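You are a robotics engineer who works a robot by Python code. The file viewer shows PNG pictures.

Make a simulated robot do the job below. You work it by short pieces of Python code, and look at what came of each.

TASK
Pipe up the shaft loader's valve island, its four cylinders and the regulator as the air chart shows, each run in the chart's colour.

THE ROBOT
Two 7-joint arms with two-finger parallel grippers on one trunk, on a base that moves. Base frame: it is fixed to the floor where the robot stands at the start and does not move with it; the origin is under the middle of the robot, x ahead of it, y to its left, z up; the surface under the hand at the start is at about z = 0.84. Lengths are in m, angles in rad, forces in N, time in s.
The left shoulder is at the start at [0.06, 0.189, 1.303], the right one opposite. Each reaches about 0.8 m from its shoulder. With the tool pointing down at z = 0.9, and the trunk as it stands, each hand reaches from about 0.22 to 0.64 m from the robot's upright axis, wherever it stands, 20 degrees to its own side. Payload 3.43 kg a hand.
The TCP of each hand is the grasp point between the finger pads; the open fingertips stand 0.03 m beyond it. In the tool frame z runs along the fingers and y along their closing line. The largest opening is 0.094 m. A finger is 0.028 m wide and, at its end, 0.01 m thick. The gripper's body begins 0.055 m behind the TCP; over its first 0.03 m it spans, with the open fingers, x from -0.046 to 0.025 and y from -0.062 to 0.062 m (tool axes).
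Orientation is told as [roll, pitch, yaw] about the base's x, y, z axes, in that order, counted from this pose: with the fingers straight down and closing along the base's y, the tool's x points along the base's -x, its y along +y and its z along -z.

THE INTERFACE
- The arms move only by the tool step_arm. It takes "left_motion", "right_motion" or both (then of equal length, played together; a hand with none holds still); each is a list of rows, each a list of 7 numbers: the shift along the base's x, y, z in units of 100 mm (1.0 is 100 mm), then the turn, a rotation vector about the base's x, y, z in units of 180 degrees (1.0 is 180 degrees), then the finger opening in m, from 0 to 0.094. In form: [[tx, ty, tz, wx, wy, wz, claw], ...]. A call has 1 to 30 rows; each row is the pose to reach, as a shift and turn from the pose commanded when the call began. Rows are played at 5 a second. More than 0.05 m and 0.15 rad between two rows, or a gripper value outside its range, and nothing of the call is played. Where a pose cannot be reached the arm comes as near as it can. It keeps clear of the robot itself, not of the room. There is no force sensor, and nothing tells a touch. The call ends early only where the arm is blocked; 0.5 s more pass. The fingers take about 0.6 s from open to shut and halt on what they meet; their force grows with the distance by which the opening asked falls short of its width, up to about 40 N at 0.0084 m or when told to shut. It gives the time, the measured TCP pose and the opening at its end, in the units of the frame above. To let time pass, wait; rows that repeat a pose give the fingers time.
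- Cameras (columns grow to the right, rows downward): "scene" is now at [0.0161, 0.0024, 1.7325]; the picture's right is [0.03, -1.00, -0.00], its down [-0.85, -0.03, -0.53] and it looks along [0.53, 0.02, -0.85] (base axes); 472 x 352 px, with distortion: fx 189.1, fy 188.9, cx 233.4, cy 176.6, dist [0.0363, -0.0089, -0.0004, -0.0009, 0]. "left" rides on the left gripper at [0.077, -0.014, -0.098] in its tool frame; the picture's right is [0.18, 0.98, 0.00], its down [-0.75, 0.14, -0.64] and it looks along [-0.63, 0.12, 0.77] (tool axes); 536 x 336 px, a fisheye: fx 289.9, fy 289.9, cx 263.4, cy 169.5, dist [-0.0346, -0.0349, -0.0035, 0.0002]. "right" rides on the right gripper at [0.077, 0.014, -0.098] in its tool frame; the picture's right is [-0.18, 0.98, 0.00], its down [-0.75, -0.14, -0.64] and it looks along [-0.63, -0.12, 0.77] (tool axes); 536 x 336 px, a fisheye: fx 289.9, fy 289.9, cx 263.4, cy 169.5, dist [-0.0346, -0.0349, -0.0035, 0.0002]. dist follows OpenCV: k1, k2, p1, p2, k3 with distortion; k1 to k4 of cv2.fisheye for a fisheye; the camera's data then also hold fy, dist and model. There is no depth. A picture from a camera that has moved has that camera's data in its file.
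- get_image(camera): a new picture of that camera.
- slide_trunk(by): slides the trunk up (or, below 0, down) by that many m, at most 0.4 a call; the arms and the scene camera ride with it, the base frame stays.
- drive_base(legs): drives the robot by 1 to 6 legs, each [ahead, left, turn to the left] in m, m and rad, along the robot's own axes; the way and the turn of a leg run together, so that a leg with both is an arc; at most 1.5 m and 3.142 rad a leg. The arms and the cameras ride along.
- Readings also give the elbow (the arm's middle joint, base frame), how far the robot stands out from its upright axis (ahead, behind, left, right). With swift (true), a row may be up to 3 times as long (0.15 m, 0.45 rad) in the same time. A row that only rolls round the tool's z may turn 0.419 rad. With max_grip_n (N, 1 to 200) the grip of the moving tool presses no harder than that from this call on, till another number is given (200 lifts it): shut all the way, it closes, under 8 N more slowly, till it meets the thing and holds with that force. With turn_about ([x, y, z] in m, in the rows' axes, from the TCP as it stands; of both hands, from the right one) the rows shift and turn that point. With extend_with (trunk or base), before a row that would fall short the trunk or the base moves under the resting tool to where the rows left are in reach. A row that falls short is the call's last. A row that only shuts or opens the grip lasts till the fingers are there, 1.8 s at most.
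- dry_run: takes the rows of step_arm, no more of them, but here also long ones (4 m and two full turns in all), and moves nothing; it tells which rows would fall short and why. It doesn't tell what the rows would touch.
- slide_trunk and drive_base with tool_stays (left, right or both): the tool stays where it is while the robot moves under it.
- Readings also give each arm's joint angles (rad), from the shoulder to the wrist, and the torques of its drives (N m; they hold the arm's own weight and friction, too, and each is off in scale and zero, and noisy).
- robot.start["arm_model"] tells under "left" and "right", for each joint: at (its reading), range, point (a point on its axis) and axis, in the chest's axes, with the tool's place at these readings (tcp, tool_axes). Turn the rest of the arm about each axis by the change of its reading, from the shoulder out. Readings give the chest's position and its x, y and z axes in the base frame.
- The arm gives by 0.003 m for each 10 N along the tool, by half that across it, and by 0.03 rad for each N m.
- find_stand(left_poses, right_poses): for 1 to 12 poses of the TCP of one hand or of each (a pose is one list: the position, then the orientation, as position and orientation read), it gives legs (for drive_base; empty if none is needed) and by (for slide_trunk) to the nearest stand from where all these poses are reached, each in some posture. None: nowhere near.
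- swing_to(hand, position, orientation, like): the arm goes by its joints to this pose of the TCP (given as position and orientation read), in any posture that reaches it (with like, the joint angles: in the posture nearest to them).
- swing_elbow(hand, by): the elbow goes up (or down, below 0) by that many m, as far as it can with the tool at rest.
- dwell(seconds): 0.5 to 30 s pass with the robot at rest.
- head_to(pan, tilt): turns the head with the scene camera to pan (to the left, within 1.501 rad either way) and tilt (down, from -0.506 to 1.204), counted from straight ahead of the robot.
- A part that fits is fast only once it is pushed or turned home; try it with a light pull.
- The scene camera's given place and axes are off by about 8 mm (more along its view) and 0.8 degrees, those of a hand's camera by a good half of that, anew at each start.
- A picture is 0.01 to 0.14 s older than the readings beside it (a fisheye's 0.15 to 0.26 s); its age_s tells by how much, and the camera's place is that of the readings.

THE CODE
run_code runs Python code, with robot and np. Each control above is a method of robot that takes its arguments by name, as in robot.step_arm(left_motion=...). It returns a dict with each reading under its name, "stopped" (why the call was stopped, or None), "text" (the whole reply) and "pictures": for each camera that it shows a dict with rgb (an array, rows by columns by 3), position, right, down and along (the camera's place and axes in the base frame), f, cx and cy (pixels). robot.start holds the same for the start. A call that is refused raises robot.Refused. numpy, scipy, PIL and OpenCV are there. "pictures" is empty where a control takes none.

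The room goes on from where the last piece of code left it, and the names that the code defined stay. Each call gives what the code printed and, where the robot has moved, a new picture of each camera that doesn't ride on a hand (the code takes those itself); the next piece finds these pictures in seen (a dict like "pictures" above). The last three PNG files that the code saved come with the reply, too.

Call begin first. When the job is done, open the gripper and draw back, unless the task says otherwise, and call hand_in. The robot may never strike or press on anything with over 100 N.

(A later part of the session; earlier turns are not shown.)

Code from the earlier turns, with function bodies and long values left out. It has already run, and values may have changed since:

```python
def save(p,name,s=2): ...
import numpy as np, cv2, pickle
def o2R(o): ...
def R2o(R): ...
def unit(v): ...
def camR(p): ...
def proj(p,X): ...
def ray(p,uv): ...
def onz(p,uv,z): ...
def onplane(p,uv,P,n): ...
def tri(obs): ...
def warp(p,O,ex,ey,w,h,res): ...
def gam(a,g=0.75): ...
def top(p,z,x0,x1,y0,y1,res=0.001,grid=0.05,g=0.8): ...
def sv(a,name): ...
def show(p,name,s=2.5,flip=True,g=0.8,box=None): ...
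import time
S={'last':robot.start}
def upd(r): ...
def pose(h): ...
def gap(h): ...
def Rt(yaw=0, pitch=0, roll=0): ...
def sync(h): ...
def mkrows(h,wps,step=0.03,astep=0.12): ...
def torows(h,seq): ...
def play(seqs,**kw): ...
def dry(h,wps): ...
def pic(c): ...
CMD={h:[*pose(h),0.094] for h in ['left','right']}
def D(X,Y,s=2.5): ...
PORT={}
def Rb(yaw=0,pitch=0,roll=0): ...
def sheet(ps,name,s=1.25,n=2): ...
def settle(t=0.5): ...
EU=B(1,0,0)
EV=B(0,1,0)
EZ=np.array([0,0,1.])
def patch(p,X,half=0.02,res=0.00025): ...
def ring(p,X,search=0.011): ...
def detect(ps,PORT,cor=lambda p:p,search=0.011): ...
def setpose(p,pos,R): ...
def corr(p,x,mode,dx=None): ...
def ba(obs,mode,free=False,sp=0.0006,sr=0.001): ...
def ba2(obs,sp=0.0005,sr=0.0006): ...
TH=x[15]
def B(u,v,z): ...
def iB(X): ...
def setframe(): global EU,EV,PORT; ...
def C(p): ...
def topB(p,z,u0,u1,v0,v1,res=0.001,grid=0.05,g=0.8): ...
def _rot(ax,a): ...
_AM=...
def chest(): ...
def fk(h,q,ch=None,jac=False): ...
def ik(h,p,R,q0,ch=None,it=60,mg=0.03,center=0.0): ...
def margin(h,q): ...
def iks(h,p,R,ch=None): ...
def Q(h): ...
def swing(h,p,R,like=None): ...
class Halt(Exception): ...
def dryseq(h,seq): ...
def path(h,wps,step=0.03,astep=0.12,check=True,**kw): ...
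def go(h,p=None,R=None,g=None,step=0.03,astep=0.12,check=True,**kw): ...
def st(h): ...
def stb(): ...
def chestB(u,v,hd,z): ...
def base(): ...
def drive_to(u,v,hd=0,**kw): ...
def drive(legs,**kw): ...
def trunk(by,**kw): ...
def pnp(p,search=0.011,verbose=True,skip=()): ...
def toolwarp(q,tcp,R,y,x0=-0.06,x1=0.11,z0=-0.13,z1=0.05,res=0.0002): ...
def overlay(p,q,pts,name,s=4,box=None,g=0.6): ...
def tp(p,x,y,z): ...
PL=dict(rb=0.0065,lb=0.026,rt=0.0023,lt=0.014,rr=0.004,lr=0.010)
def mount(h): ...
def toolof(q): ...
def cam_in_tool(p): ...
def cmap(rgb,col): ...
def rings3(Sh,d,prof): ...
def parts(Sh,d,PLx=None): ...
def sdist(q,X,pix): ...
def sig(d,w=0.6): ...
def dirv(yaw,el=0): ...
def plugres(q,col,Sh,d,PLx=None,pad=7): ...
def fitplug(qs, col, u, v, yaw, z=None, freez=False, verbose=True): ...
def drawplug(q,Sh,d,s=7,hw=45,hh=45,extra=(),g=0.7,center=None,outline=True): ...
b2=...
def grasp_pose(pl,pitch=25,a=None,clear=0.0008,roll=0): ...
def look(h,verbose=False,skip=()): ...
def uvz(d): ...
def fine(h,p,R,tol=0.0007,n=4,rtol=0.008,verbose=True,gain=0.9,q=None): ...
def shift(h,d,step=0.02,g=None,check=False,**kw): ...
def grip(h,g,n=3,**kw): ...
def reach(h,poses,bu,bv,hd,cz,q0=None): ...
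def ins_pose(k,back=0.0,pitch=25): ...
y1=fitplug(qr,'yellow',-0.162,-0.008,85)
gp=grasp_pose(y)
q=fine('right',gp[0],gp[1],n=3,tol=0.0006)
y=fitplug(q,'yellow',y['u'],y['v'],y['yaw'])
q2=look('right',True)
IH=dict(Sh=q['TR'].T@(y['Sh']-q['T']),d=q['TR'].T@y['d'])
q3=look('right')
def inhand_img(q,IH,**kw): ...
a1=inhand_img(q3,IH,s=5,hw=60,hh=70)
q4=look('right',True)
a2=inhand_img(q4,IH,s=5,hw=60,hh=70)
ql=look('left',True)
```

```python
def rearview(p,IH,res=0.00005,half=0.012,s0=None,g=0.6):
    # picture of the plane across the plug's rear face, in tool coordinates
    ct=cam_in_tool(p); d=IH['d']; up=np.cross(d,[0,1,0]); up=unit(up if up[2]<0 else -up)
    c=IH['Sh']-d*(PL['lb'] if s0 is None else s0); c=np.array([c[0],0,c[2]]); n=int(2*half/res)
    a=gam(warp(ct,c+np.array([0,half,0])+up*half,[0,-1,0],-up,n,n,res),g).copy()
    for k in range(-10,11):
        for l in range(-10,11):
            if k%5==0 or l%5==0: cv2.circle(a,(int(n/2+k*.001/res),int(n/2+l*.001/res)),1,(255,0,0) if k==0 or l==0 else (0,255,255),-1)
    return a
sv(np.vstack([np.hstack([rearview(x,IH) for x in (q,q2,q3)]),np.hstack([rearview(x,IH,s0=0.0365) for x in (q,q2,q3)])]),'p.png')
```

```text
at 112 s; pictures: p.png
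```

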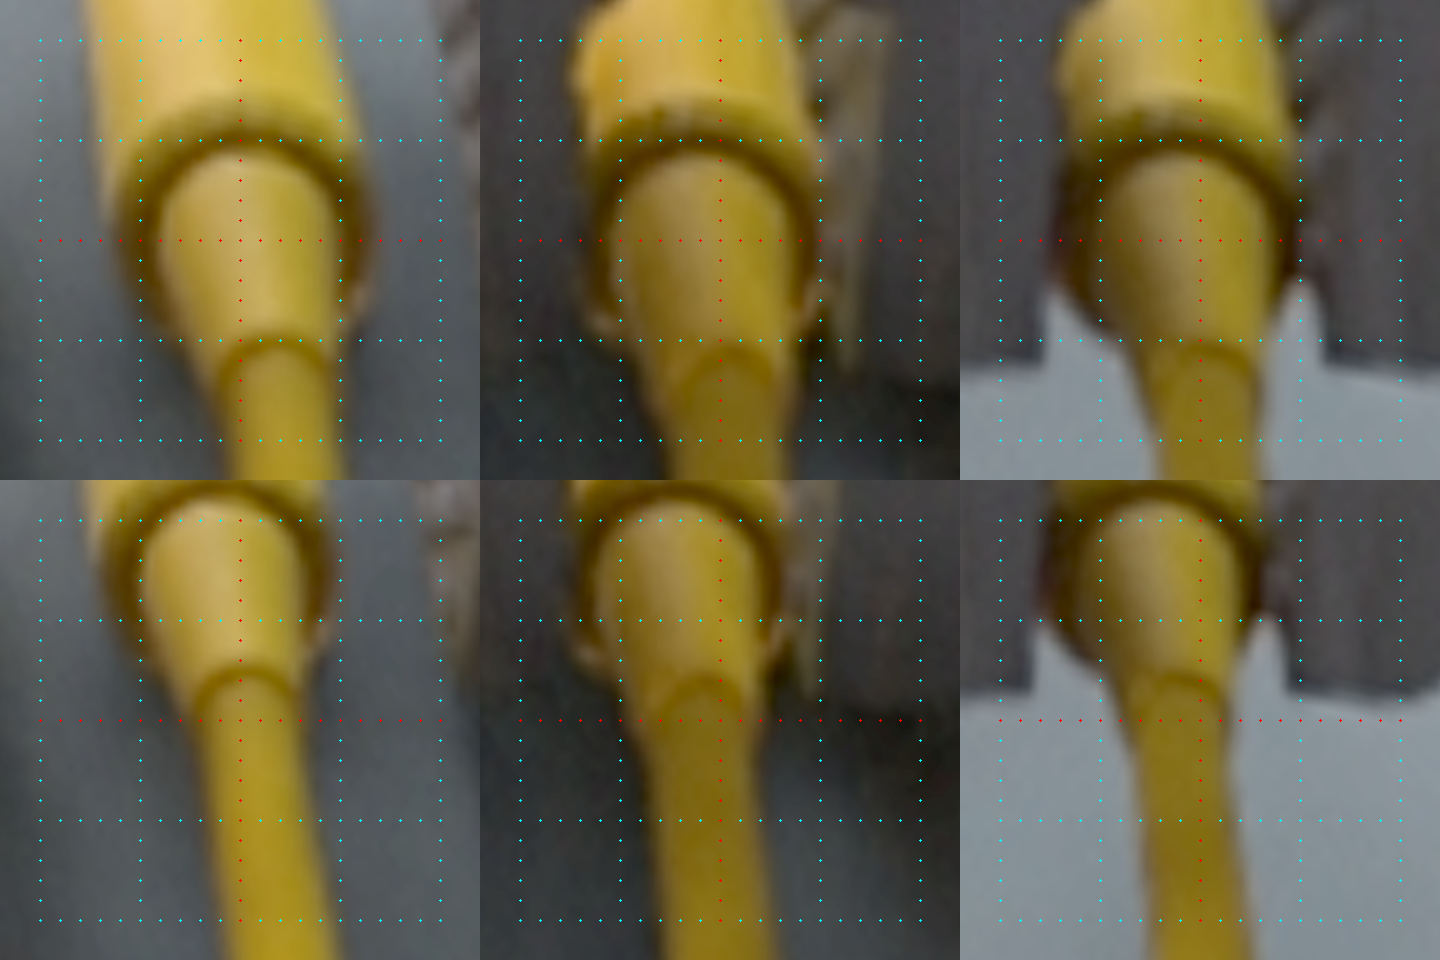

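```python
YC={'right':0.0008,'left':0.0}
IH['Sh'][1]=YC['right']; IH['d'][1]=0; IH['d']=unit(IH['d'])
def port_pose(k,IH,back):
    # back: distance of the plug's shoulder from the port's face
    pitch=np.degrees(np.arctan2(IH['d'][2],-IH['d'][0])); R=Rb(0,pitch)
    return PORT[k]-EU*back-R@IH['Sh'],R
def plugerr(q,k,IH):
    Sh=q['T']+q['TR']@IH['Sh']; d=q['TR']@IH['d']
    return uvz(Sh-PORT[k])*1000,uvz(Sh+d*PL['lt']-PORT[k])*1000
path('right',[(port_pose('SA',IH,0.06)[0]+EZ*0.01,port_pose('SA',IH,0.06)[1]),port_pose('SA',IH,0.022)],step=0.02); settle()
q=fine('right',*port_pose('SA',IH,0.018),tol=0.0004); st('right')
print(plugerr(q,'SA',IH))
go('left',B(-0.11,-0.09,0.96),Rb(-55,35)); settle(); st('left'); ql=look('left',True)
q=look('right',True)
a1=drawplug(ql,q['T']+q['TR']@IH['Sh'],q['TR']@IH['d'],s=8,hw=45,hh=40,extra=[PORT['SA']])
a2=inhand_img(q,IH,s=8,hw=40,hh=40,extra=[PORT['SA']])
sv(np.hstack([a1,a2]),'p.png'); show(ql,'l.png')
```

```text
fine 0 err mm [ 3.1 -2.  -0.2] mrad [ 2.  1. -1.] rings 6
 fine 1 err mm [ 0.5 -0.7  1.4] mrad [ 2.  1. -1.] rings 6
 fine 2 err mm [0.3 0.4 0.5] mrad [ 2.  0. -1.] rings 5
 fine 3 err mm [-0.  -0.3 -0.3] mrad [-6. -2. -1.] rings 6
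right uvz [-0.0451 -0.2354  0.9071] yaw -0.1 pitch 24.8 roll 0.3 gap 0.0122 err [ 1.5  2.1 -1.1] q [-0.02, 1.18, 0.02, 1.14, -0.0, 0.36, 0.02] t 117.8
(array([-18.02532262,   0.48584436,   0.30912736]), array([-4.0253458 ,  0.49842624,  0.28697694]))
left uvz [-0.1082 -0.0892  0.9605] yaw -54.8 pitch 35.0 roll 0.0 gap 0.0939 err [2.  0.2 0.5] q [-0.25, 0.94, 0.18, 1.27, 1.0, 0.45, -1.56] t 119.8
pnp ['2A', '2B', '3A', '3B', '4A', '4B'] res 0.09 d uvz mm [-0.9 -0.6  0. ] rot mrad [-0.2  0.1  0.2]
pnp ['3A', '3B', '4A', '4B', 'SB', 'RG'] res 0.08 d uvz mm [-0.2  0.1 -0.3] rot mrad [0.9 0.2 0.6]
at 120 s; pictures: scene, p.png, l.png
```

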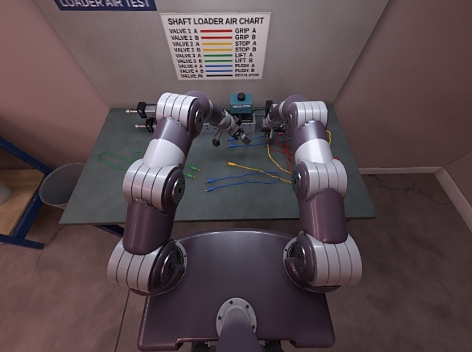

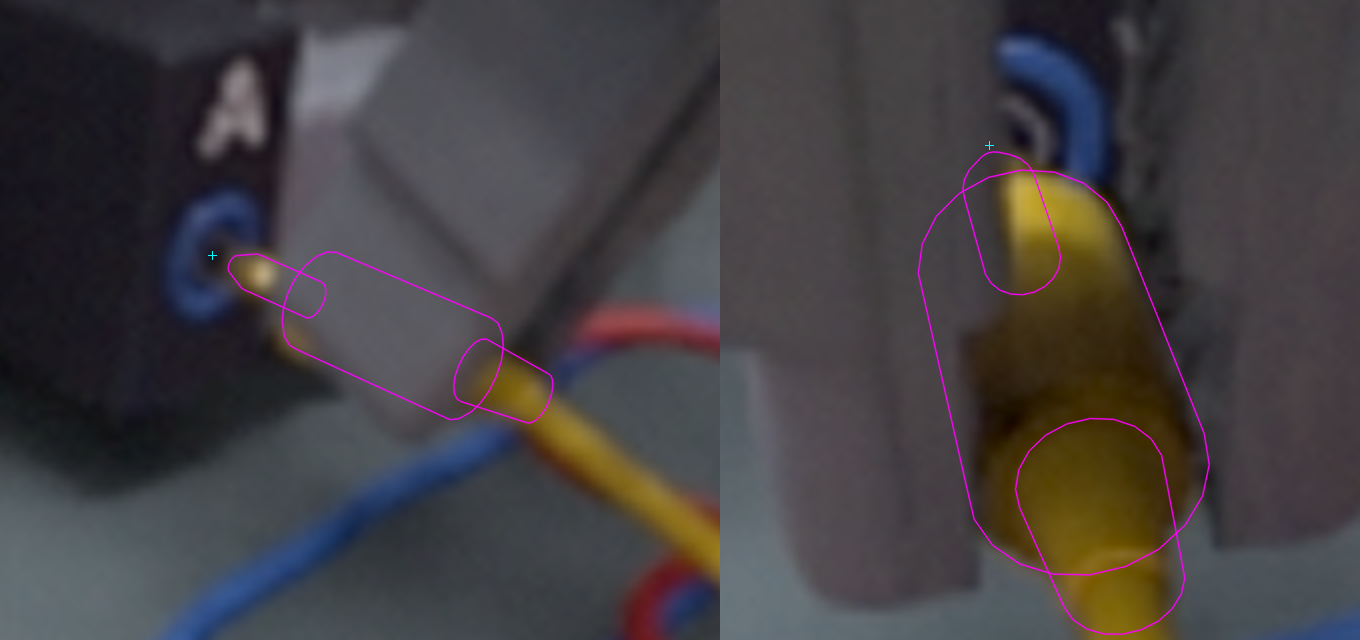

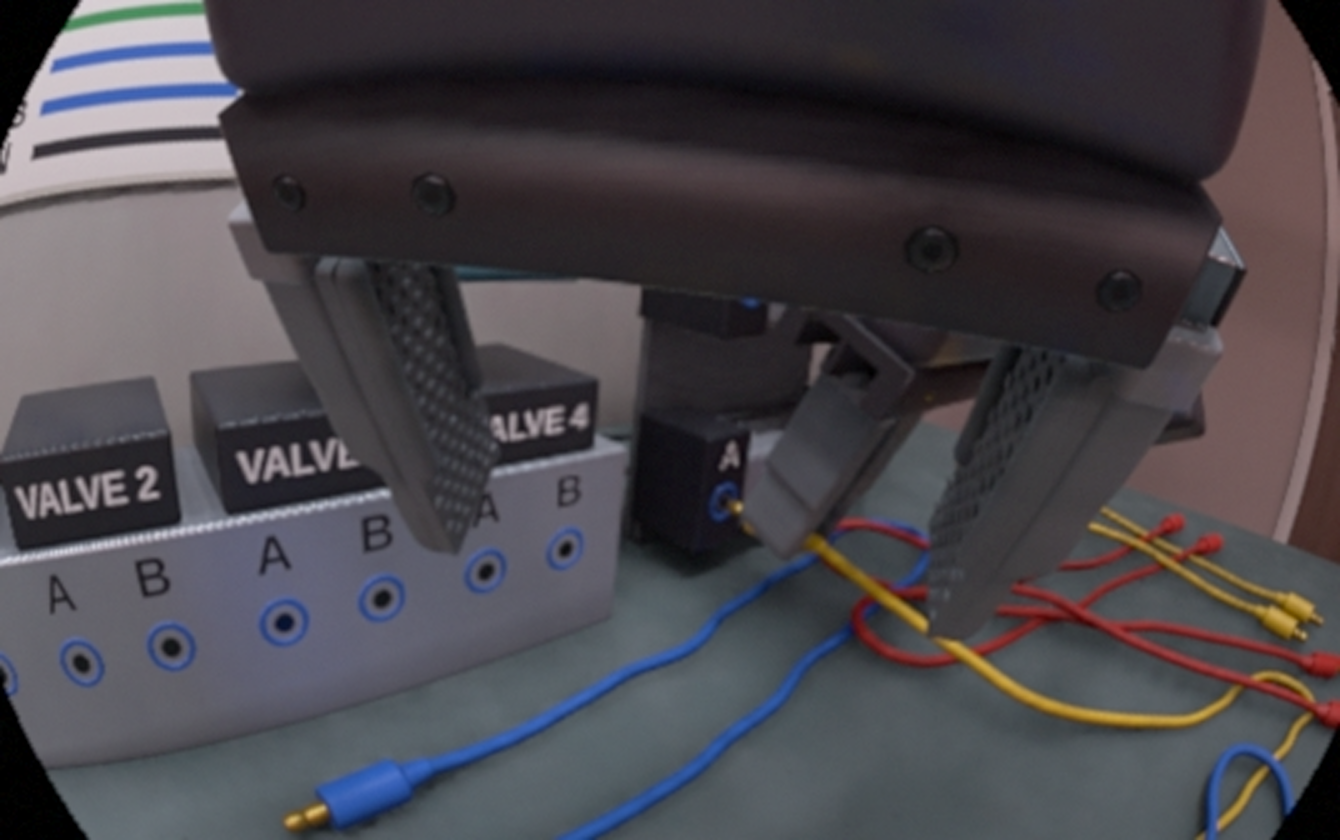

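```python
def tq(h): return np.array(S['last'][h+'_joint torques'])
def force(h,t0):
    _,_,J,_=fk(h,Q(h),None,True); dt=tq(h)-t0
    return uvz(np.linalg.lstsq(J[:3].T,dt,rcond=None)[0])
t0=tq('right'); tot=0; ims=[]
for d in (0.004,0.003,0.003,0.003,0.003):
    shift('right',EU*d,step=0.002); settle(); tot+=d; q=look('right')
    e=plugerr(q,'SA',IH); print('cmd %.0f'%(tot*1000),np.round(e[0],1),np.round(e[1],1),'F',np.round(force('right',t0),1),'gap',gap('right'),q['nring'])
    ql=look('left'); ims.append(drawplug(ql,q['T']+q['TR']@IH['Sh'],q['TR']@IH['d'],s=6,hw=36,hh=30,center=proj(ql,PORT['SA']-EU*0.02)))
    ims.append(inhand_img(q,IH,s=6,hw=36,hh=30,extra=[PORT['SA']]))
    if e[0][0]<-18+tot*1000-4: break
while len(ims)<12: ims.append(ims[0]*0)
sv(np.vstack([np.hstack(ims[0:6:2]),np.hstack(ims[6:12:2]),np.hstack(ims[1:6:2]),np.hstack(ims[7:12:2])]),'p.png')
```

```text
cmd 4 [-13.4  -1.1   0.4] [ 0.6 -1.1  0.4] F [-0.8  0.1  0.7] gap 0.0122 6
cmd 7 [-10.7  -0.5   0.2] [ 3.3 -0.4  0.1] F [ 2.  -0.7  0.1] gap 0.0122 6
cmd 10 [-7.9 -0.4  0.2] [ 6.1 -0.4  0.1] F [ 1.1 -1.   0.9] gap 0.0122 6
cmd 13 [-6.1 -0.4  0.2] [ 7.9 -0.3  0.1] F [ 6.1 -1.  -0.7] gap 0.0122 6
cmd 16 [-4.9 -0.3  0.2] [ 9.1 -0.2  0. ] F [ 8.3 -1.1 -0.6] gap 0.0122 5
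at 126 s; pictures: scene, p.png
```

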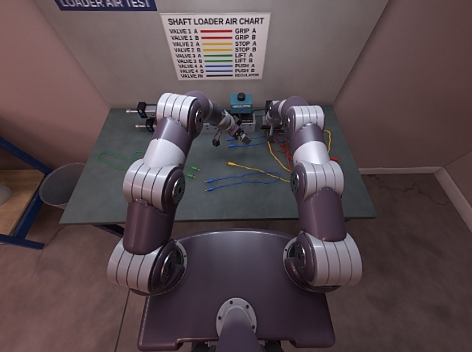

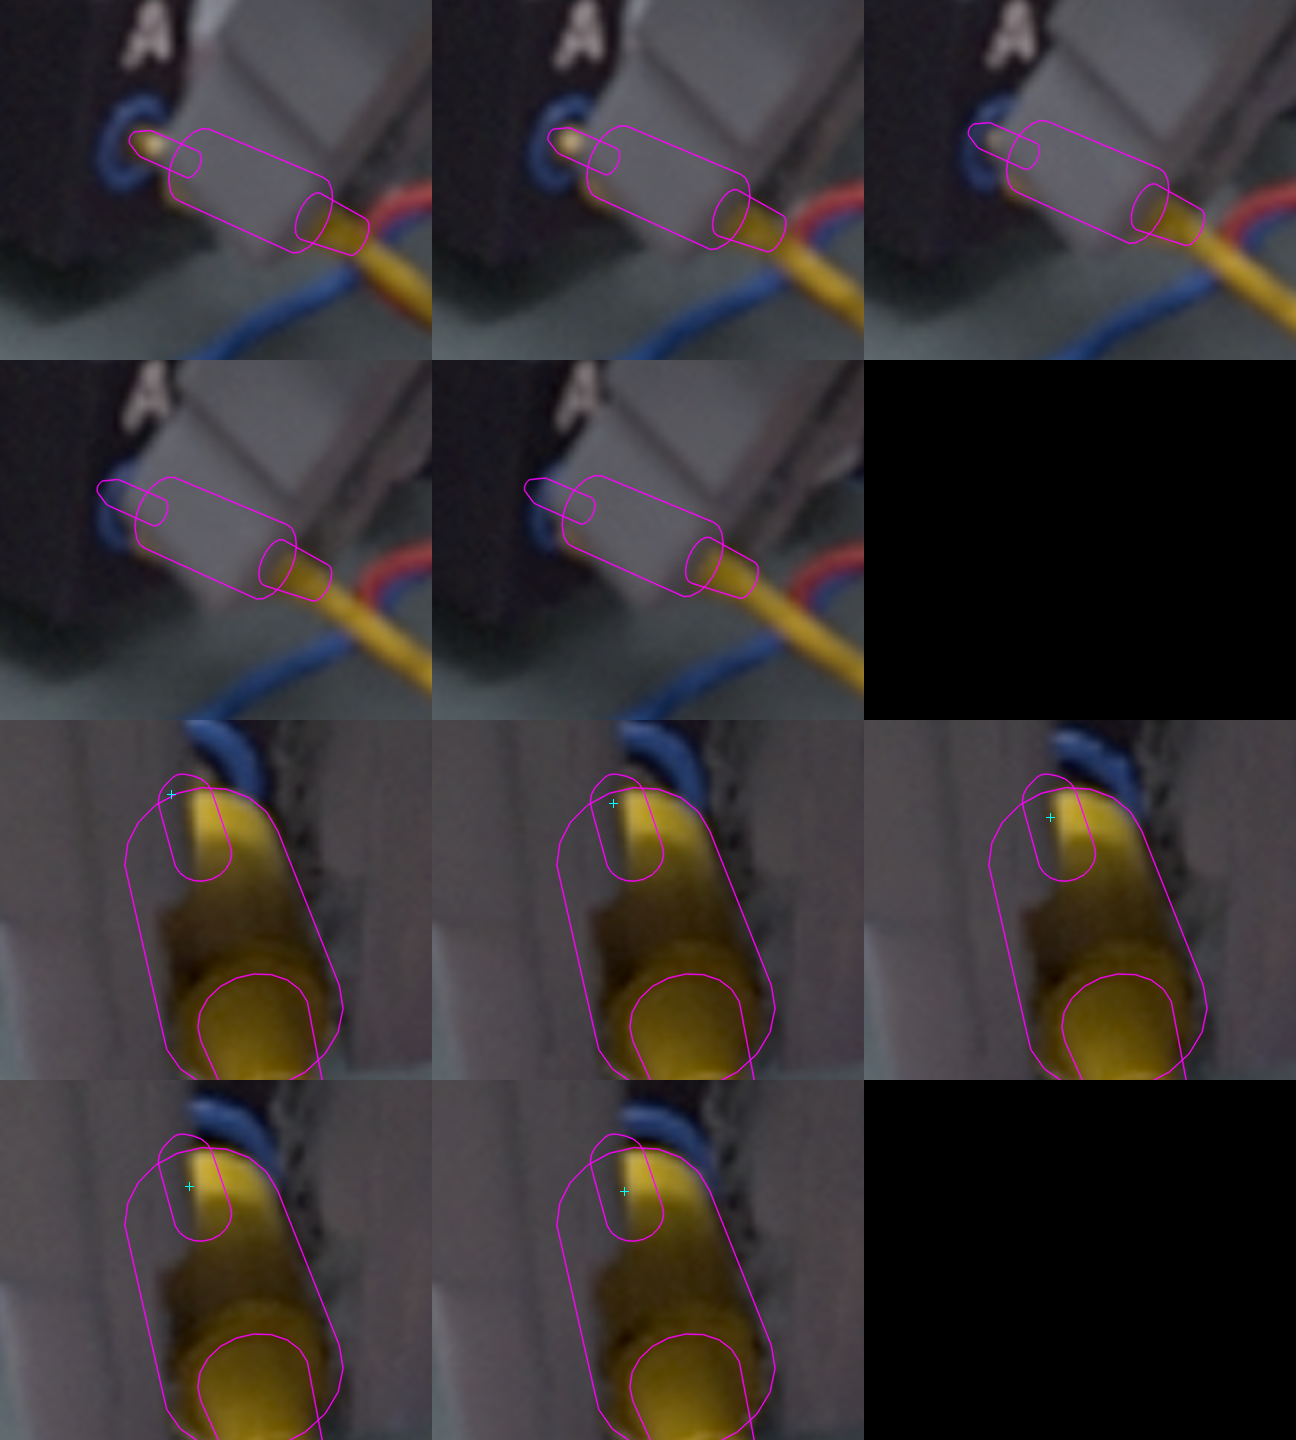

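```python
for i in range(7):
    shift('right',EU*0.002,step=0.002); settle(); tot+=0.002; q=look('right')
    e=plugerr(q,'SA',IH); F=force('right',t0); print('cmd %.0f'%(tot*1000),np.round(e[0],1),np.round(e[1],1),'F',np.round(F,1),'gap',gap('right'),q['nring'])
    if F[0]>25 or (e[0][0]>-0.5 and F[0]>15): break
ql=look('left')
sv(np.hstack([drawplug(ql,q['T']+q['TR']@IH['Sh'],q['TR']@IH['d'],s=8,hw=36,hh=36,center=proj(ql,PORT['SA']-EU*0.02)),inhand_img(q,IH,s=8,hw=36,hh=36,extra=[PORT['SA']])]),'p.png')
```

```text
cmd 18 [-3.9 -0.3  0. ] [10.1 -0.3 -0.2] F [11.2 -2.4 -0.7] gap 0.0121 5
cmd 20 [-0.5 -0.3 -0.2] [13.5 -0.2 -0.3] F [ 7.  -1.2  0.4] gap 0.0122 5
cmd 22 [ 1.1 -0.3 -0.3] [15.1 -0.3 -0.4] F [ 8.8 -2.6 -0.8] gap 0.0122 4
cmd 24 [ 1.5 -0.3 -0.3] [15.5 -0.3 -0.5] F [13.2 -1.  -2.1] gap 0.0122 5
cmd 26 [ 2.1 -0.3 -0.3] [16.1 -0.2 -0.6] F [14.3 -2.5 -0.1] gap 0.0122 5
cmd 28 [ 2.2 -0.3 -0.3] [16.2 -0.3 -0.6] F [19.4 -0.9 -1.6] gap 0.0122 5
at 131 s; pictures: scene, p.png
```

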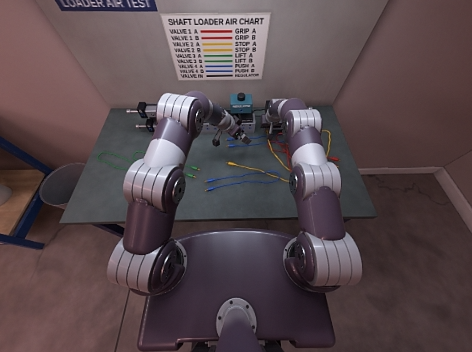

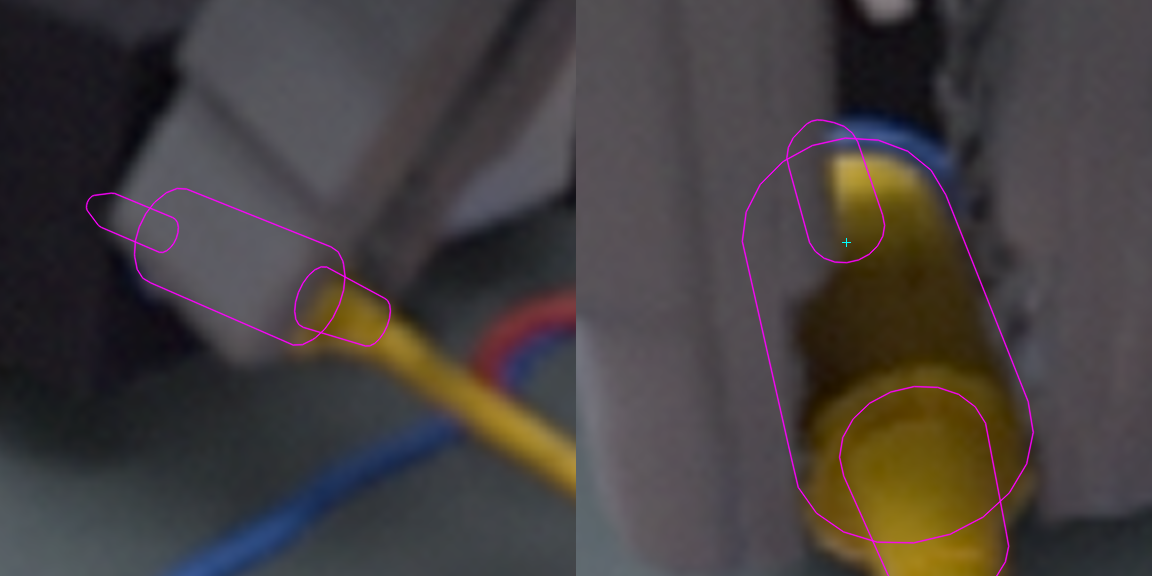

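```python
ims=[]
for d in (-0.007,-0.002,0.002):
    shift('right',EU*d,step=0.002); settle(); tot+=d; q=look('right')
    e=plugerr(q,'SA',IH); F=force('right',t0); print('cmd %.0f'%(tot*1000),np.round(e[0],1),np.round(e[1],1),'F',np.round(F,1),'gap',gap('right'),q['nring'])
    ims.append(drawplug(q,PORT['SA'],EU,s=6,hw=36,hh=36))
grip('right',0.022,3); settle(); q=look('right'); ims.append(drawplug(q,PORT['SA'],EU,s=6,hw=36,hh=36))
shift('right',-EU*0.02+EZ*0.035,step=0.01); settle(); q=look('right',True); ims.append(drawplug(q,PORT['SA'],EU,s=6,hw=36,hh=36))
ql=look('left'); ims.append(drawplug(ql,PORT['SA'],EU,s=6,hw=36,hh=36))
sv(np.vstack([np.hstack(ims[:3]),np.hstack(ims[3:])]),'p.png')
sv(drawplug(ql,PORT['SA'],EU,s=10,hw=40,hh=30,outline=False),'p2.png')
```

```text
cmd 21 [ 2.3 -0.3 -0.3] [16.3 -0.2 -0.4] F [ 4.  -2.6  1. ] gap 0.0121 4
cmd 19 [ 2.3 -0.3 -0.3] [16.3 -0.3 -0.3] F [-0.5 -1.5  1.8] gap 0.0122 5
cmd 21 [ 2.3 -0.3 -0.1] [16.3 -0.3 -0.2] F [ 1.5 -0.9  2. ] gap 0.0122 5
pnp ['3A', '3B', '4A', '4B', 'SB', 'RG'] res 0.07 d uvz mm [ 0.  -0.5  0.2] rot mrad [0.5 0.3 0.7]
at 138 s; pictures: scene, p.png, p2.png
```

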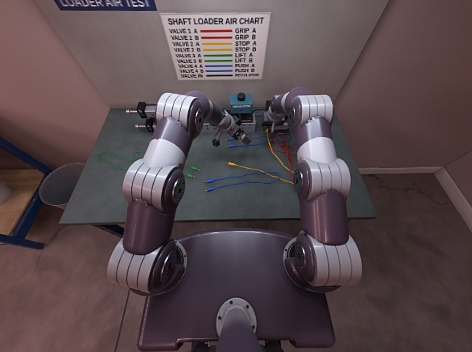

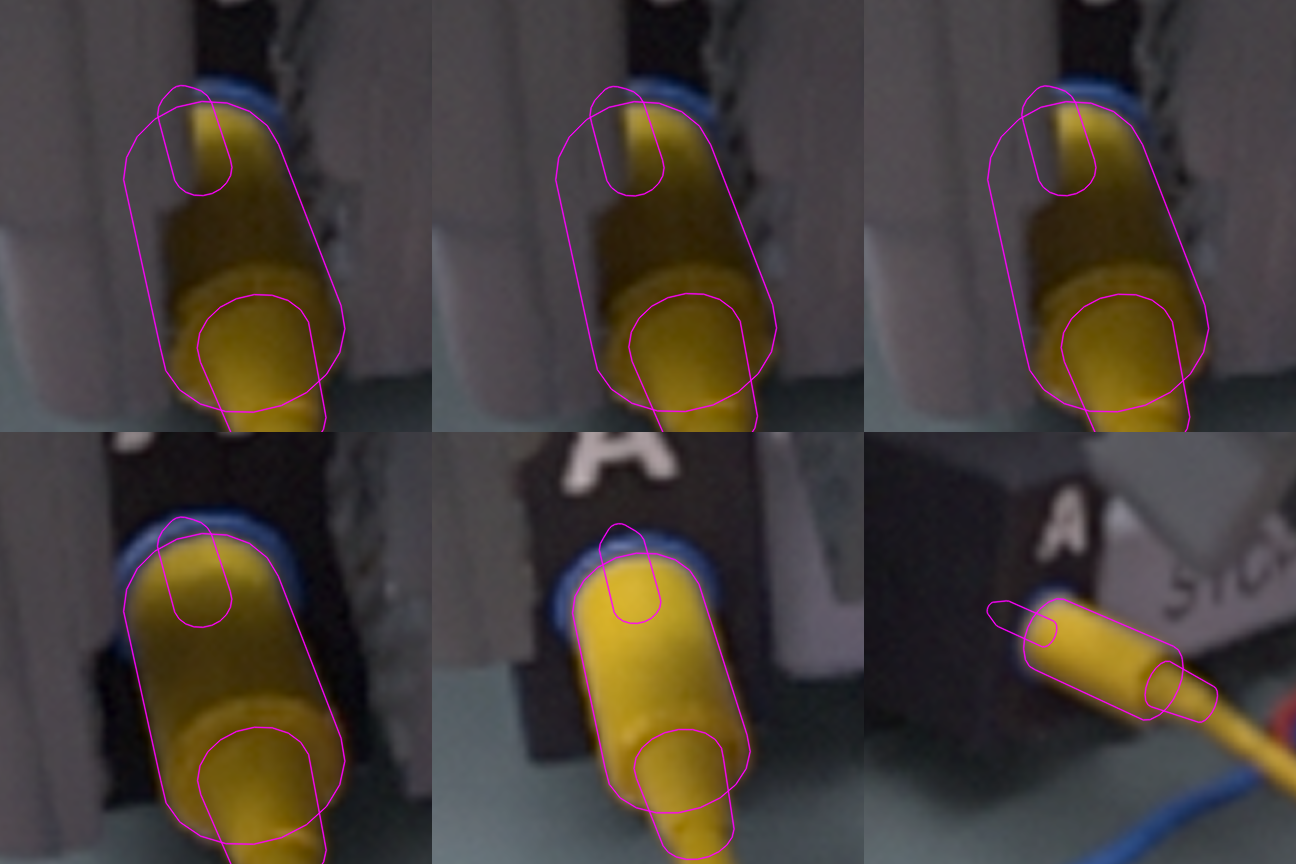

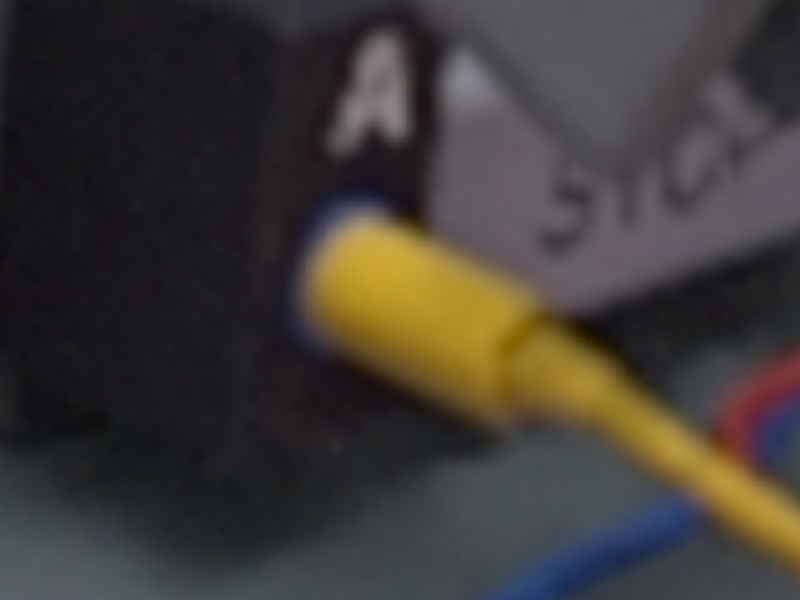

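```python
lib6=r'''
DONE={}; HELD={}
def pick(h,pl,opening=0.026,pitch=25,via=None,above=0.08,lift=0.05,close=True,zfree=False):
    gp=grasp_pose(pl,pitch)
    path(h,(via or [])+[(gp[0]+EZ*above,gp[1],opening),(gp[0]+EZ*0.03,gp[1],opening)]); settle()
    q=look(h); y=fitplug(q,pl['col'],pl['u'],pl['v'],pl['yaw'],z=pl.get('z')); a0=drawplug(q,y['Sh'],y['d'],s=4,hw=45,hh=60); S['y']=y
    if y['rms']>0.17 or np.hypot(y['u']-pl['u'],y['v']-pl['v'])>0.008 or abs((y['yaw']-pl['yaw']+180)%360-180)>8:
        sv(a0,'pick.png'); show(q,'pick2.png'); raise Halt('plug fit doubtful')
    gp=grasp_pose(y,pitch)
    go(h,CMD[h][0]+gp[0]+EZ*0.003-q['T'],gp[1]@q['TR'].T@CMD[h][1],step=0.012); settle()
    q=look(h); y=fitplug(q,y['col'],y['u'],y['v'],y['yaw'],z=pl.get('z')); gp=grasp_pose(y,pitch)
    q=fine(h,gp[0],gp[1],n=3,tol=0.0007,rtol=0.02,q=q,verbose=False)
    y=fitplug(q,y['col'],y['u'],y['v'],y['yaw'],z=pl.get('z')); a1=drawplug(q,y['Sh'],y['d'],s=4,hw=45,hh=60)
    IH=dict(Sh=q['TR'].T@(y['Sh']-q['T']),d=q['TR'].T@y['d'],col=pl['col']); print('in tool before closing',np.round(IH['Sh']*1000,1),np.round(IH['d'],3))
    IH['Sh'][1]=YC[h]; IH['d'][1]=0; IH['d']=unit(IH['d']); HELD[h]=IH
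    if not close: sv(np.hstack([a0,a1]),'pick.png'); return q
    g=grip(h,0.0,4); settle(); print('gap',g)
    if lift: shift(h,EZ*lift,step=0.015); settle()
    q=look(h); print('gap',gap(h))
    sv(np.hstack([a0,a1,inhand_img(q,IH,s=4,hw=45,hh=60),rearview(q,IH)]),'pick.png'); return q
def lineup(h,k,via=None,step=0.02):
    IH=HELD[h]; p,R=port_pose(k,IH,0.055)
    path(h,(via or [])+[(p+EZ*0.012,R),port_pose(k,IH,0.023)],step=step,astep=0.1); settle()
    q=fine(h,*port_pose(k,IH,0.0175),tol=0.0005,verbose=False); st(h)
    print('lined up',k,np.round(plugerr(q,k,IH)[1],1),'rings',q['nring'])
    return q
def push(h,k,release=True,opening=0.021):
    IH=HELD[h]; t0=tq(h); q=look(h); e0=plugerr(q,k,IH)[0][0]; ims=[inhand_img(q,IH,s=6,hw=30,hh=40,extra=[PORT[k]])]
    def stepu(d,lat=(0,0)):
        shift(h,EU*d+EV*lat[0]+EZ*lat[1],step=0.0025); settle(); q=look(h); S['tot']+=d*1000
        e=plugerr(q,k,IH); F=force(h,t0); print('  cmd %.1f'%(e0+S['tot']),'shoulder',np.round(e[0],1),'F',np.round(F,1),'gap',gap(h),'rings',q['nring'])
        return q,e[0],F
    S['tot']=0
    q,e,F=stepu(0.003)
    q,e,F=stepu(0.004,(-0.0007*np.clip(e[1],-1.5,1.5),-0.0007*np.clip(e[2],-1.5,1.5)))
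    q,e,F=stepu(0.003)
    if e[0]<-9.8:
        ims.append(inhand_img(q,IH,s=6,hw=30,hh=40,extra=[PORT[k]])); sv(np.hstack(ims),'push.png'); raise Halt('tip seems not to enter')
    q,e,F=stepu(0.006)
    for i in range(7):
        if e[0]>-1.3 or F[0]>26: break
        q,e,F=stepu(0.003)
    q,e,F=stepu(0.0025)
    ims.append(drawplug(q,PORT[k],EU,s=6,hw=30,hh=40)); eh=e[0]
    lead=(e0+S['tot']-e[0])/1000
    q,e,F=stepu(-(lead+0.003))
    held=abs(e[0]-eh)<1.0; print('  light pull: moved %.1f mm'%(e[0]-eh))
    shift(h,EU*0.003,step=0.003); settle()
    if release and held and eh>-1.5:
        grip(h,opening,3); shift(h,-EU*0.015+EZ*0.035,step=0.012); settle(); q=look(h)
        ims.append(drawplug(q,PORT[k],EU,s=6,hw=30,hh=40)); ims.append(drawplug(q,PORT[k],EU,s=6,hw=30,hh=40,outline=False))
        DONE[k]=IH['col']; HELD.pop(h)
    else: print('NOT RELEASED')
    sv(np.hstack(ims),'push.png'); return q
'''
open('lib6.py','w').write(lib6); exec(lib6)
DONE['SA']='yellow'
path('left',[(B(-0.2,0.05,1.02),None),(B(-0.28,0.26,1.03),Rb(0,0))])
q=pick('right',b2,via=[(B(-0.12,-0.2,0.98),None)],opening=0.028)
```

```text
Traceback (most recent call last):
  File "code32", line 60, in <module>
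    q=pick('right',b2,via=[(B(-0.12,-0.2,0.98),None)],opening=0.028)
Halt: right hand would fall short: row 17, 18, 19, 20 (row 17: joint 6 at its end (1 is at the shoulder); short by 0.008 m and 0.087 rad; another posture of the arm reaches the last pose; with extend_with the robot looks for a place from which the rows are in reach)
at 142 s; pictures: scene
```

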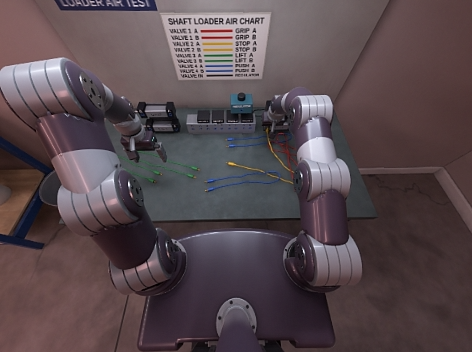

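```python
def seed(h,R,bhd=0):
    yaw=np.degrees(R2o(R)[2]-TH)-bhd; yaw=(yaw+180)%360-180; s=np.radians(yaw)
    return np.array([0,0.8,0.3,1.3,-0.6*np.sin(s)*(1 if h=='left' else -1),0.6,np.clip(s,-2.7,2.7)*(1 if h=='left' else -1)])
def quality(h,qs):
    m=9
    for q in qs:
        rg=_AM[h]['rg']; m=min(m,margin(h,q),(q[3]-0.35)*0.5,(q[5]+0.05)*0.8 if q[5]>0 else -1)
    return m
def stands(h,poses,bus=(-0.78,-0.72,-0.66),bvs=None,czs=(1.15,1.22,1.3,1.38),hds=(0,),top=6):
    b=base(); cur=iB([b[0],b[1],0]); out=[]
    if bvs is None: bvs=[cur[1]+d for d in(-0.3,-0.15,0,0.15,0.3)]
    for bu in bus:
      for bv in bvs:
        for cz in czs:
          for hd in hds:
            qs=[]
            for p,R in poses:
                q=ik(h,p,R,seed(h,R,hd),chestB(bu,bv,hd,cz),center=0.02,it=25)
                if q is None: break
                qs.append(q)
            else: out.append((quality(h,qs),bu,bv,hd,cz,qs))
    out.sort(key=lambda o:-o[0])
    for o in out[:top]: print('m %.2f u %.2f v %.2f hd %d cz %.2f'%o[:5],[np.round(q,2).tolist() for q in o[5]][:3])
    return out
gp=grasp_pose(b2); t0_=time.time()
o=stands('right',[gp,(gp[0]+EZ*0.08,gp[1]),ins_pose('PA',0.0),ins_pose('PA',0.05)],bvs=(-0.2,-0.05,0.1)); print(time.time()-t0_)
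```

```text
m 0.11 u -0.66 v -0.05 hd 0 cz 1.22 [[-0.17, 1.38, 0.07, 0.94, 0.62, 0.81, -1.92], [-0.17, 1.19, 0.03, 1.12, 0.59, 0.85, -1.88], [-0.01, 0.82, 0.35, 1.21, -0.01, 0.32, 0.02]]
m 0.08 u -0.66 v -0.05 hd 0 cz 1.30 [[-0.17, 1.72, -0.04, 0.68, 0.6, 0.84, -1.89], [-0.17, 1.38, 0.07, 0.94, 0.62, 0.81, -1.92], [-0.01, 1.01, 0.37, 1.12, -0.02, 0.21, 0.02]]
m 0.05 u -0.66 v 0.10 hd 0 cz 1.30 [[0.12, 1.73, -0.11, 0.78, 0.55, 0.91, -2.14], [0.12, 1.42, -0.04, 1.04, 0.57, 0.89, -2.16], [0.29, 1.09, 0.31, 1.01, 0.39, 0.33, -0.63]]
0.9820554256439209
at 142 s; pictures: none, as the robot has not moved
```

```python
go('left',B(-0.45,0.33,1.03),Rb(-100,10)); settle(); ql=look('left'); show(ql,'l.png')
b=base(); bb=iB([b[0],b[1],0])
a=gam(warp(ql,B(-0.3,bb[1],1.25),-EU,-EZ,700,1000,0.001),.6).copy()
for u in np.arange(-0.3,-1,-0.05):
    for z in np.arange(1.25,0.25,-0.05): cv2.drawMarker(a,(int(round((-0.3-u)*1000)),int(round((1.25-z)*1000))),(255,255,0),cv2.MARKER_CROSS,5,1)
    cv2.putText(a,'%.2f'%(u-bb[0]),(int((-0.3-u)*1000)-15,12),0,0.35,(255,255,255),1)
for z in np.arange(1.25,0.25,-0.05): cv2.putText(a,'%.2f'%z,(0,int((1.25-z)*1000)),0,0.35,(255,255,255),1)
sv(a,'p.png')
o=stands('right',[gp,(gp[0]+EZ*0.08,gp[1]),ins_pose('PA',0.0),ins_pose('PA',0.05)],bvs=(-0.4,-0.3,-0.2,-0.1),bus=(-0.72,-0.68,-0.64,-0.6),top=12)
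```

```text
m 0.22 u -0.60 v -0.20 hd 0 cz 1.22 [[-0.48, 1.3, 0.21, 0.92, 0.69, 0.66, -1.7], [-0.48, 1.08, 0.21, 1.07, 0.64, 0.71, -1.64], [-0.35, 0.69, 0.44, 1.34, -0.52, 0.29, 0.82]]
m 0.20 u -0.60 v -0.10 hd 0 cz 1.15 [[-0.29, 0.95, 0.32, 1.24, 0.73, 0.67, -1.93], [-0.29, 0.81, 0.21, 1.36, 0.64, 0.76, -1.82], [-0.13, 0.51, 0.39, 1.51, -0.17, 0.31, 0.28]]
m 0.17 u -0.60 v -0.20 hd 0 cz 1.30 [[-0.48, 1.61, 0.1, 0.7, 0.68, 0.67, -1.69], [-0.48, 1.3, 0.21, 0.92, 0.69, 0.66, -1.7], [-0.35, 0.83, 0.6, 1.14, -0.75, 0.21, 1.05]]
m 0.17 u -0.60 v -0.20 hd 0 cz 1.15 [[-0.48, 1.1, 0.21, 1.05, 0.65, 0.7, -1.65], [-0.48, 0.96, 0.13, 1.17, 0.58, 0.79, -1.55], [-0.35, 0.58, 0.35, 1.41, -0.36, 0.41, 0.65]]
m 0.16 u -0.64 v -0.10 hd 0 cz 1.22 [[-0.27, 1.32, 0.16, 0.95, 0.66, 0.74, -1.87], [-0.27, 1.11, 0.13, 1.12, 0.62, 0.79, -1.82], [-0.11, 0.76, 0.38, 1.29, -0.18, 0.28, 0.27]]
m 0.14 u -0.60 v -0.10 hd 0 cz 1.22 [[-0.29, 1.13, 0.34, 1.1, 0.79, 0.62, -2.01], [-0.29, 0.93, 0.31, 1.25, 0.72, 0.68, -1.92], [-0.13, 0.63, 0.46, 1.46, -0.32, 0.17, 0.43]]
m 0.13 u -0.64 v -0.10 hd 0 cz 1.30 [[-0.27, 1.63, 0.06, 0.72, 0.65, 0.75, -1.86], [-0.27, 1.32, 0.16, 0.95, 0.66, 0.74, -1.87], [-0.11, 0.94, 0.42, 1.19, -0.3, 0.16, 0.4]]
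m 0.11 u -0.64 v -0.20 hd 0 cz 1.22 [[-0.45, 1.54, -0.02, 0.71, 0.57, 0.82, -1.57], [-0.45, 1.3, -0.0, 0.91, 0.55, 0.85, -1.55], [-0.32, 0.84, 0.33, 1.19, -0.36, 0.38, 0.63]]
m 0.09 u -0.64 v -0.10 hd 0 cz 1.15 [[-0.27, 1.13, 0.14, 1.1, 0.63, 0.78, -1.83], [-0.27, 1.02, 0.01, 1.24, 0.57, 0.87, -1.74], [-0.11, 0.64, 0.33, 1.33, -0.12, 0.42, 0.21]]
m 0.04 u -0.64 v -0.20 hd 0 cz 1.15 [[-0.45, 1.32, 0.0, 0.89, 0.56, 0.84, -1.55], [-0.44, 1.19, -0.1, 1.02, 0.52, 0.92, -1.49], [-0.32, 0.72, 0.29, 1.23, -0.27, 0.51, 0.53]]
m 0.03 u -0.60 v -0.30 hd 0 cz 1.22 [[-0.63, 1.77, -0.15, 0.42, 0.46, 0.92, -1.25], [-0.63, 1.42, -0.06, 0.74, 0.49, 0.86, -1.29], [-0.54, 0.85, 0.34, 1.16, -0.5, 0.46, 0.95]]
m 0.03 u -0.60 v -0.30 hd 0 cz 1.15 [[-0.63, 1.44, -0.06, 0.72, 0.49, 0.86, -1.29], [-0.63, 1.3, -0.14, 0.86, 0.46, 0.93, -1.25], [-0.54, 0.74, 0.27, 1.21, -0.4, 0.58, 0.84]]
at 146 s; pictures: scene, l.png, p.png
```

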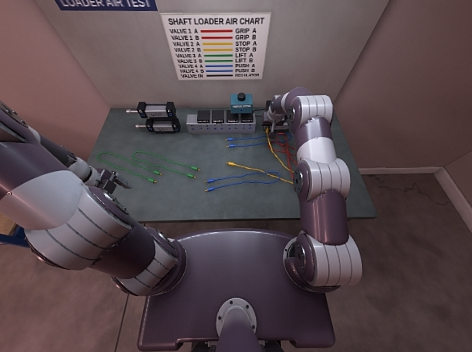

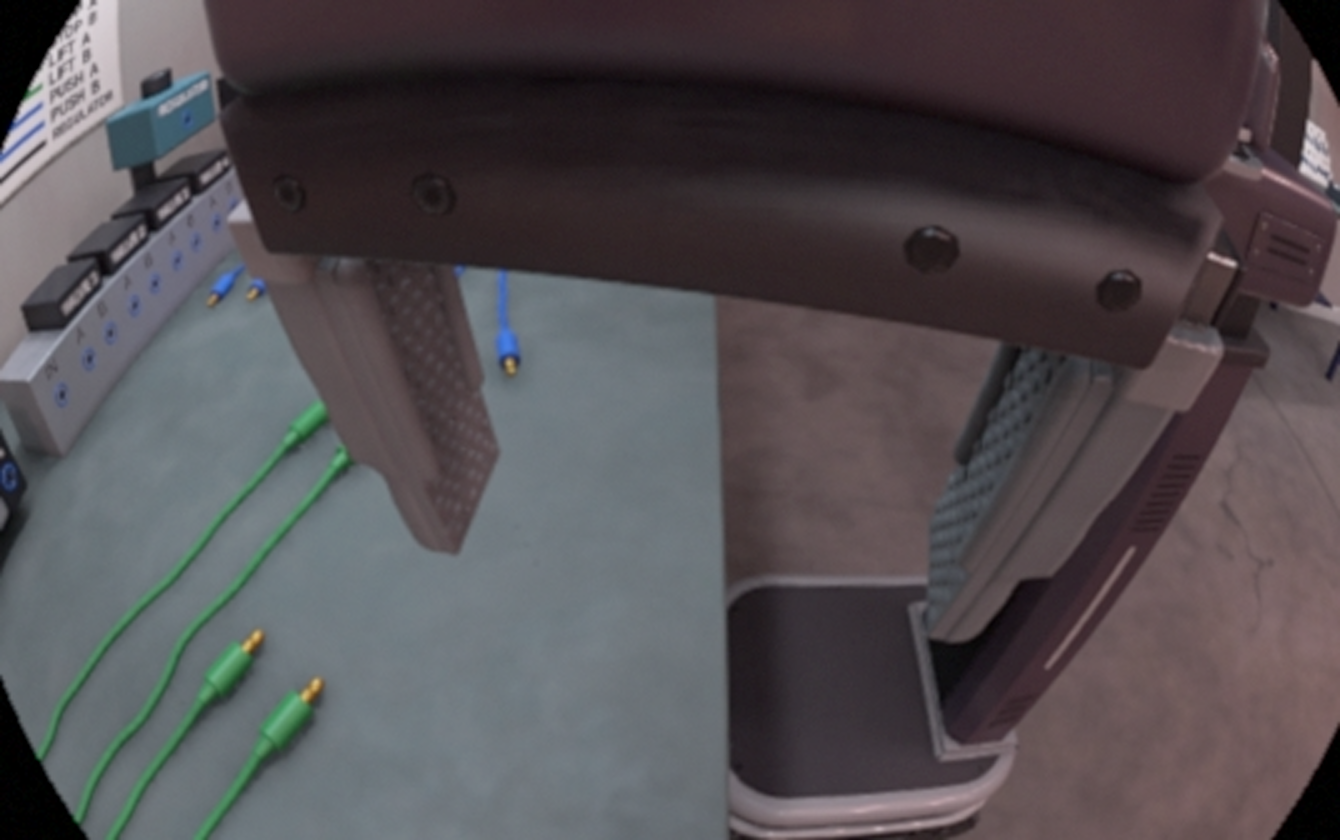

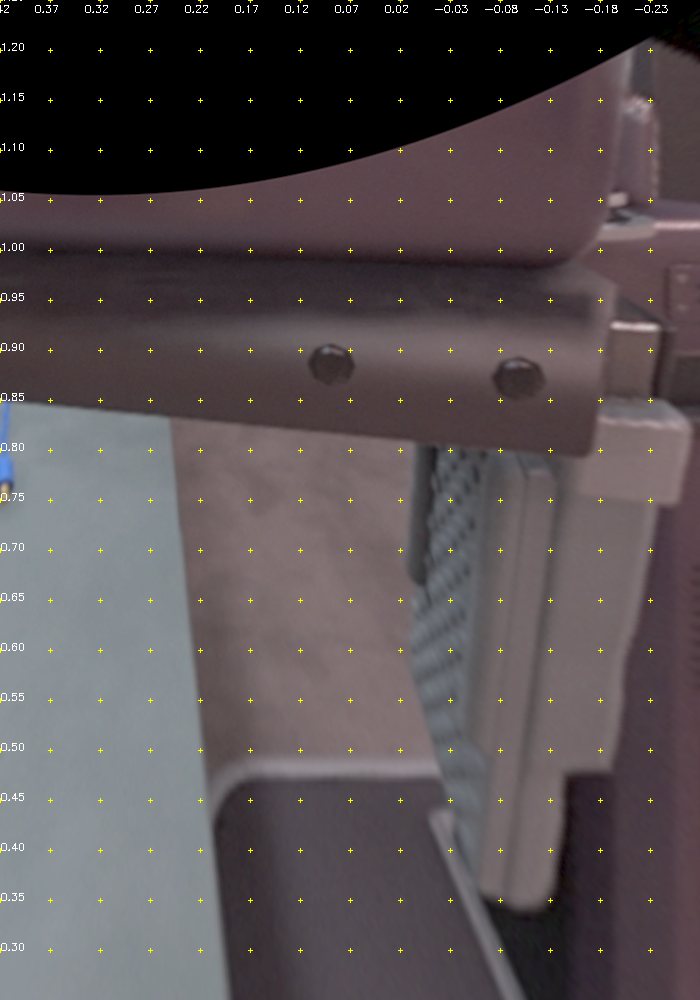

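```python
try:
    go('left',B(-0.47,0.36,0.98),Rb(-115,35)); settle(); ql=look('left'); show(ql,'l.png'); st('left'); stb()
    a=gam(warp(ql,B(-0.3,bb[1]+0.1,1.25),-EU,-EZ,700,700,0.001),.6).copy()
    for u in np.arange(-0.3,-1,-0.05):
        for z in np.arange(1.25,0.55,-0.05): cv2.drawMarker(a,(int(round((-0.3-u)*1000)),int(round((1.25-z)*1000))),(255,255,0),cv2.MARKER_CROSS,5,1)
        cv2.putText(a,'%.2f'%(u-bb[0]),(int((-0.3-u)*1000)-15,12),0,0.35,(255,255,255),1)
    for z in np.arange(1.25,0.55,-0.05): cv2.putText(a,'%.2f'%z,(0,int((1.25-z)*1000)),0,0.35,(255,255,255),1)
    sv(a,'p.png')
except Halt as e: print(e)
```

```text
left hand would fall short: row 4, 5 (row 4: joint 6, 7 at its end (1 is at the shoulder); short by 0.005 m and 0.035 rad; no clear posture reaches the last pose from here; it does with the base 0.0 m ahead and 0.1 to the left; it does with the tool turned by [0.244, -0.017, -0.105] rad about the base axes; with extend_with the robot looks for a place from which the rows are in reach)
at 146 s; pictures: scene
```

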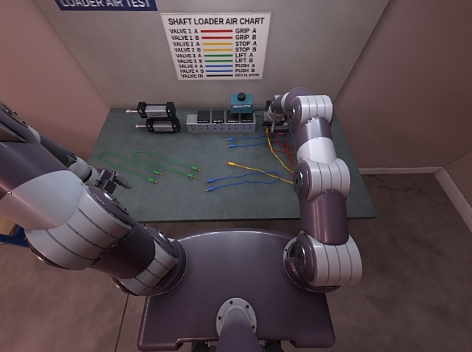

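```python
for w in [(B(-0.47,0.40,0.93),Rb(-105,25)),(B(-0.45,0.38,0.95),Rb(-100,25)),(B(-0.45,0.36,0.93),Rb(-100,15))]:
    try:
        go('left',*w); break
    except Halt as e: print(str(e)[:150])
settle(); ql=look('left'); show(ql,'l.png'); st('left'); stb()
```

```text
left uvz [-0.468   0.3994  0.9297] yaw -105.0 pitch 24.8 roll -0.1 gap 0.0939 err [ 1.7 -1.2 -0.3] q [1.03, 0.74, 0.27, 1.68, 0.15, 0.87, -2.99] t 148.7
base uv [-0.718 -0.055] heading -0.2 chest z 1.1736 stands out [0.701, 0.256, 0.599, 0.256]
at 149 s; pictures: scene, l.png
```

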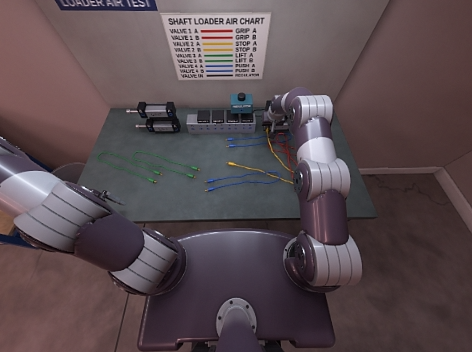

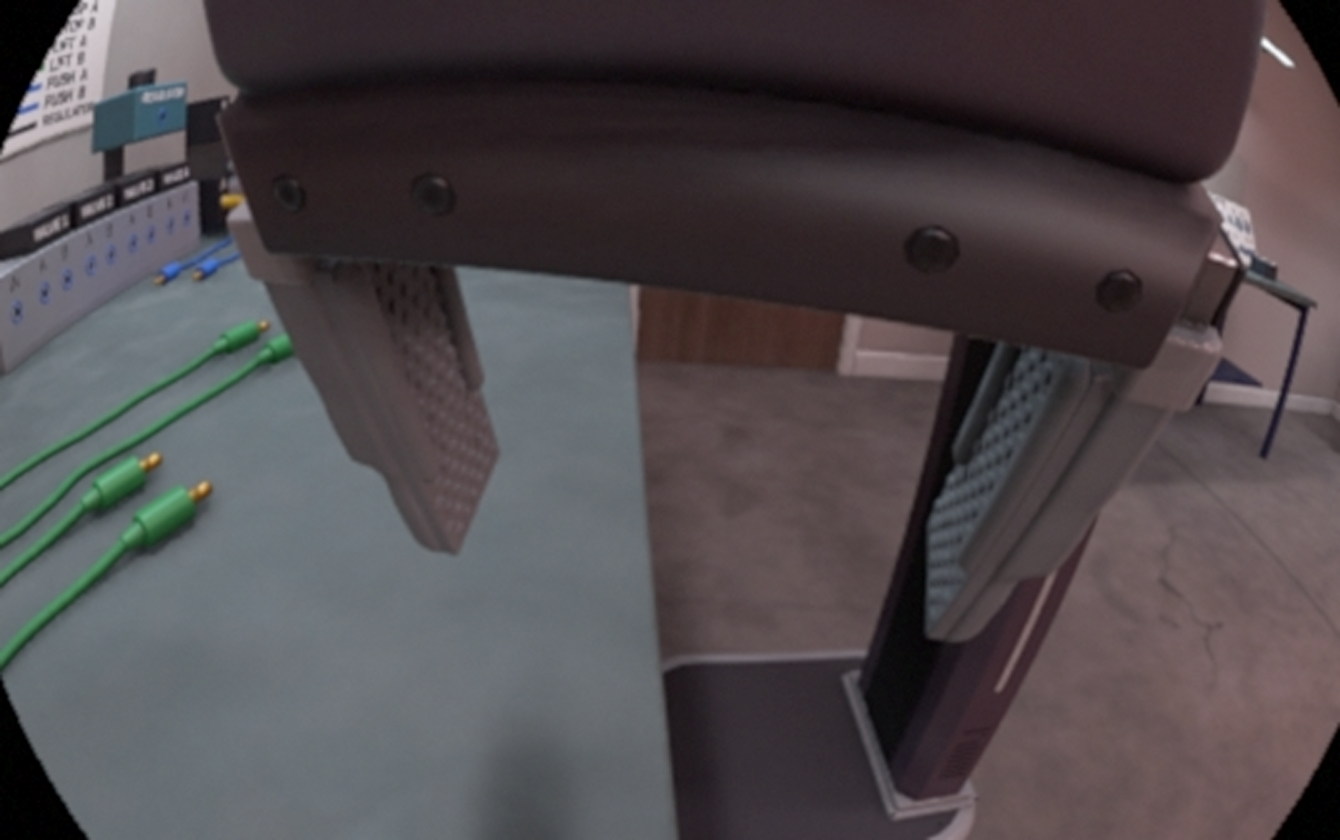

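```python
go('left',B(-0.42,0.33,1.05),Rb(-60,10)); go('left',B(-0.33,0.26,1.05),Rb(0,0))
path('right',[(B(-0.12,-0.235,0.99),None),(B(-0.28,-0.2,1.02),Rb(0,10))])
trunk(0.05)
drive_to(-0.63,-0.10,0); st('left'); st('right')
q=pick('right',b2,opening=0.028)
```

```text
base uv [-0.626 -0.103] heading -0.1 chest z 1.2265 stands out [0.474, 0.248, 0.379, 0.262]
left uvz [-0.2411  0.2161  1.0986] yaw 0.3 pitch -0.1 roll 0.4 gap 0.0939 err [0. 0. 0.] q [0.37, 0.32, 0.19, 1.97, -0.01, 0.65, -0.35] t 158.9
right uvz [-0.1918 -0.2413  1.0701] yaw 0.1 pitch 10.2 roll -0.1 gap 0.0224 err [0. 0. 0.] q [-0.14, 0.39, 0.2, 2.02, -0.08, 0.36, 0.21] t 158.9
blue plug u -0.0890 v -0.0372 yaw 93.3 z 0.8469 el 0.0 rms 0.081
blue plug u -0.0890 v -0.0374 yaw 93.4 z 0.8469 el -0.0 rms 0.100
blue plug u -0.0891 v -0.0375 yaw 93.3 z 0.8469 el -0.0 rms 0.106
in tool before closing [-13.1   0.1  35.9] [-0.907  0.002  0.421]
gap 0.0126
gap 0.0126
at 170 s; pictures: scene, pick.png
```

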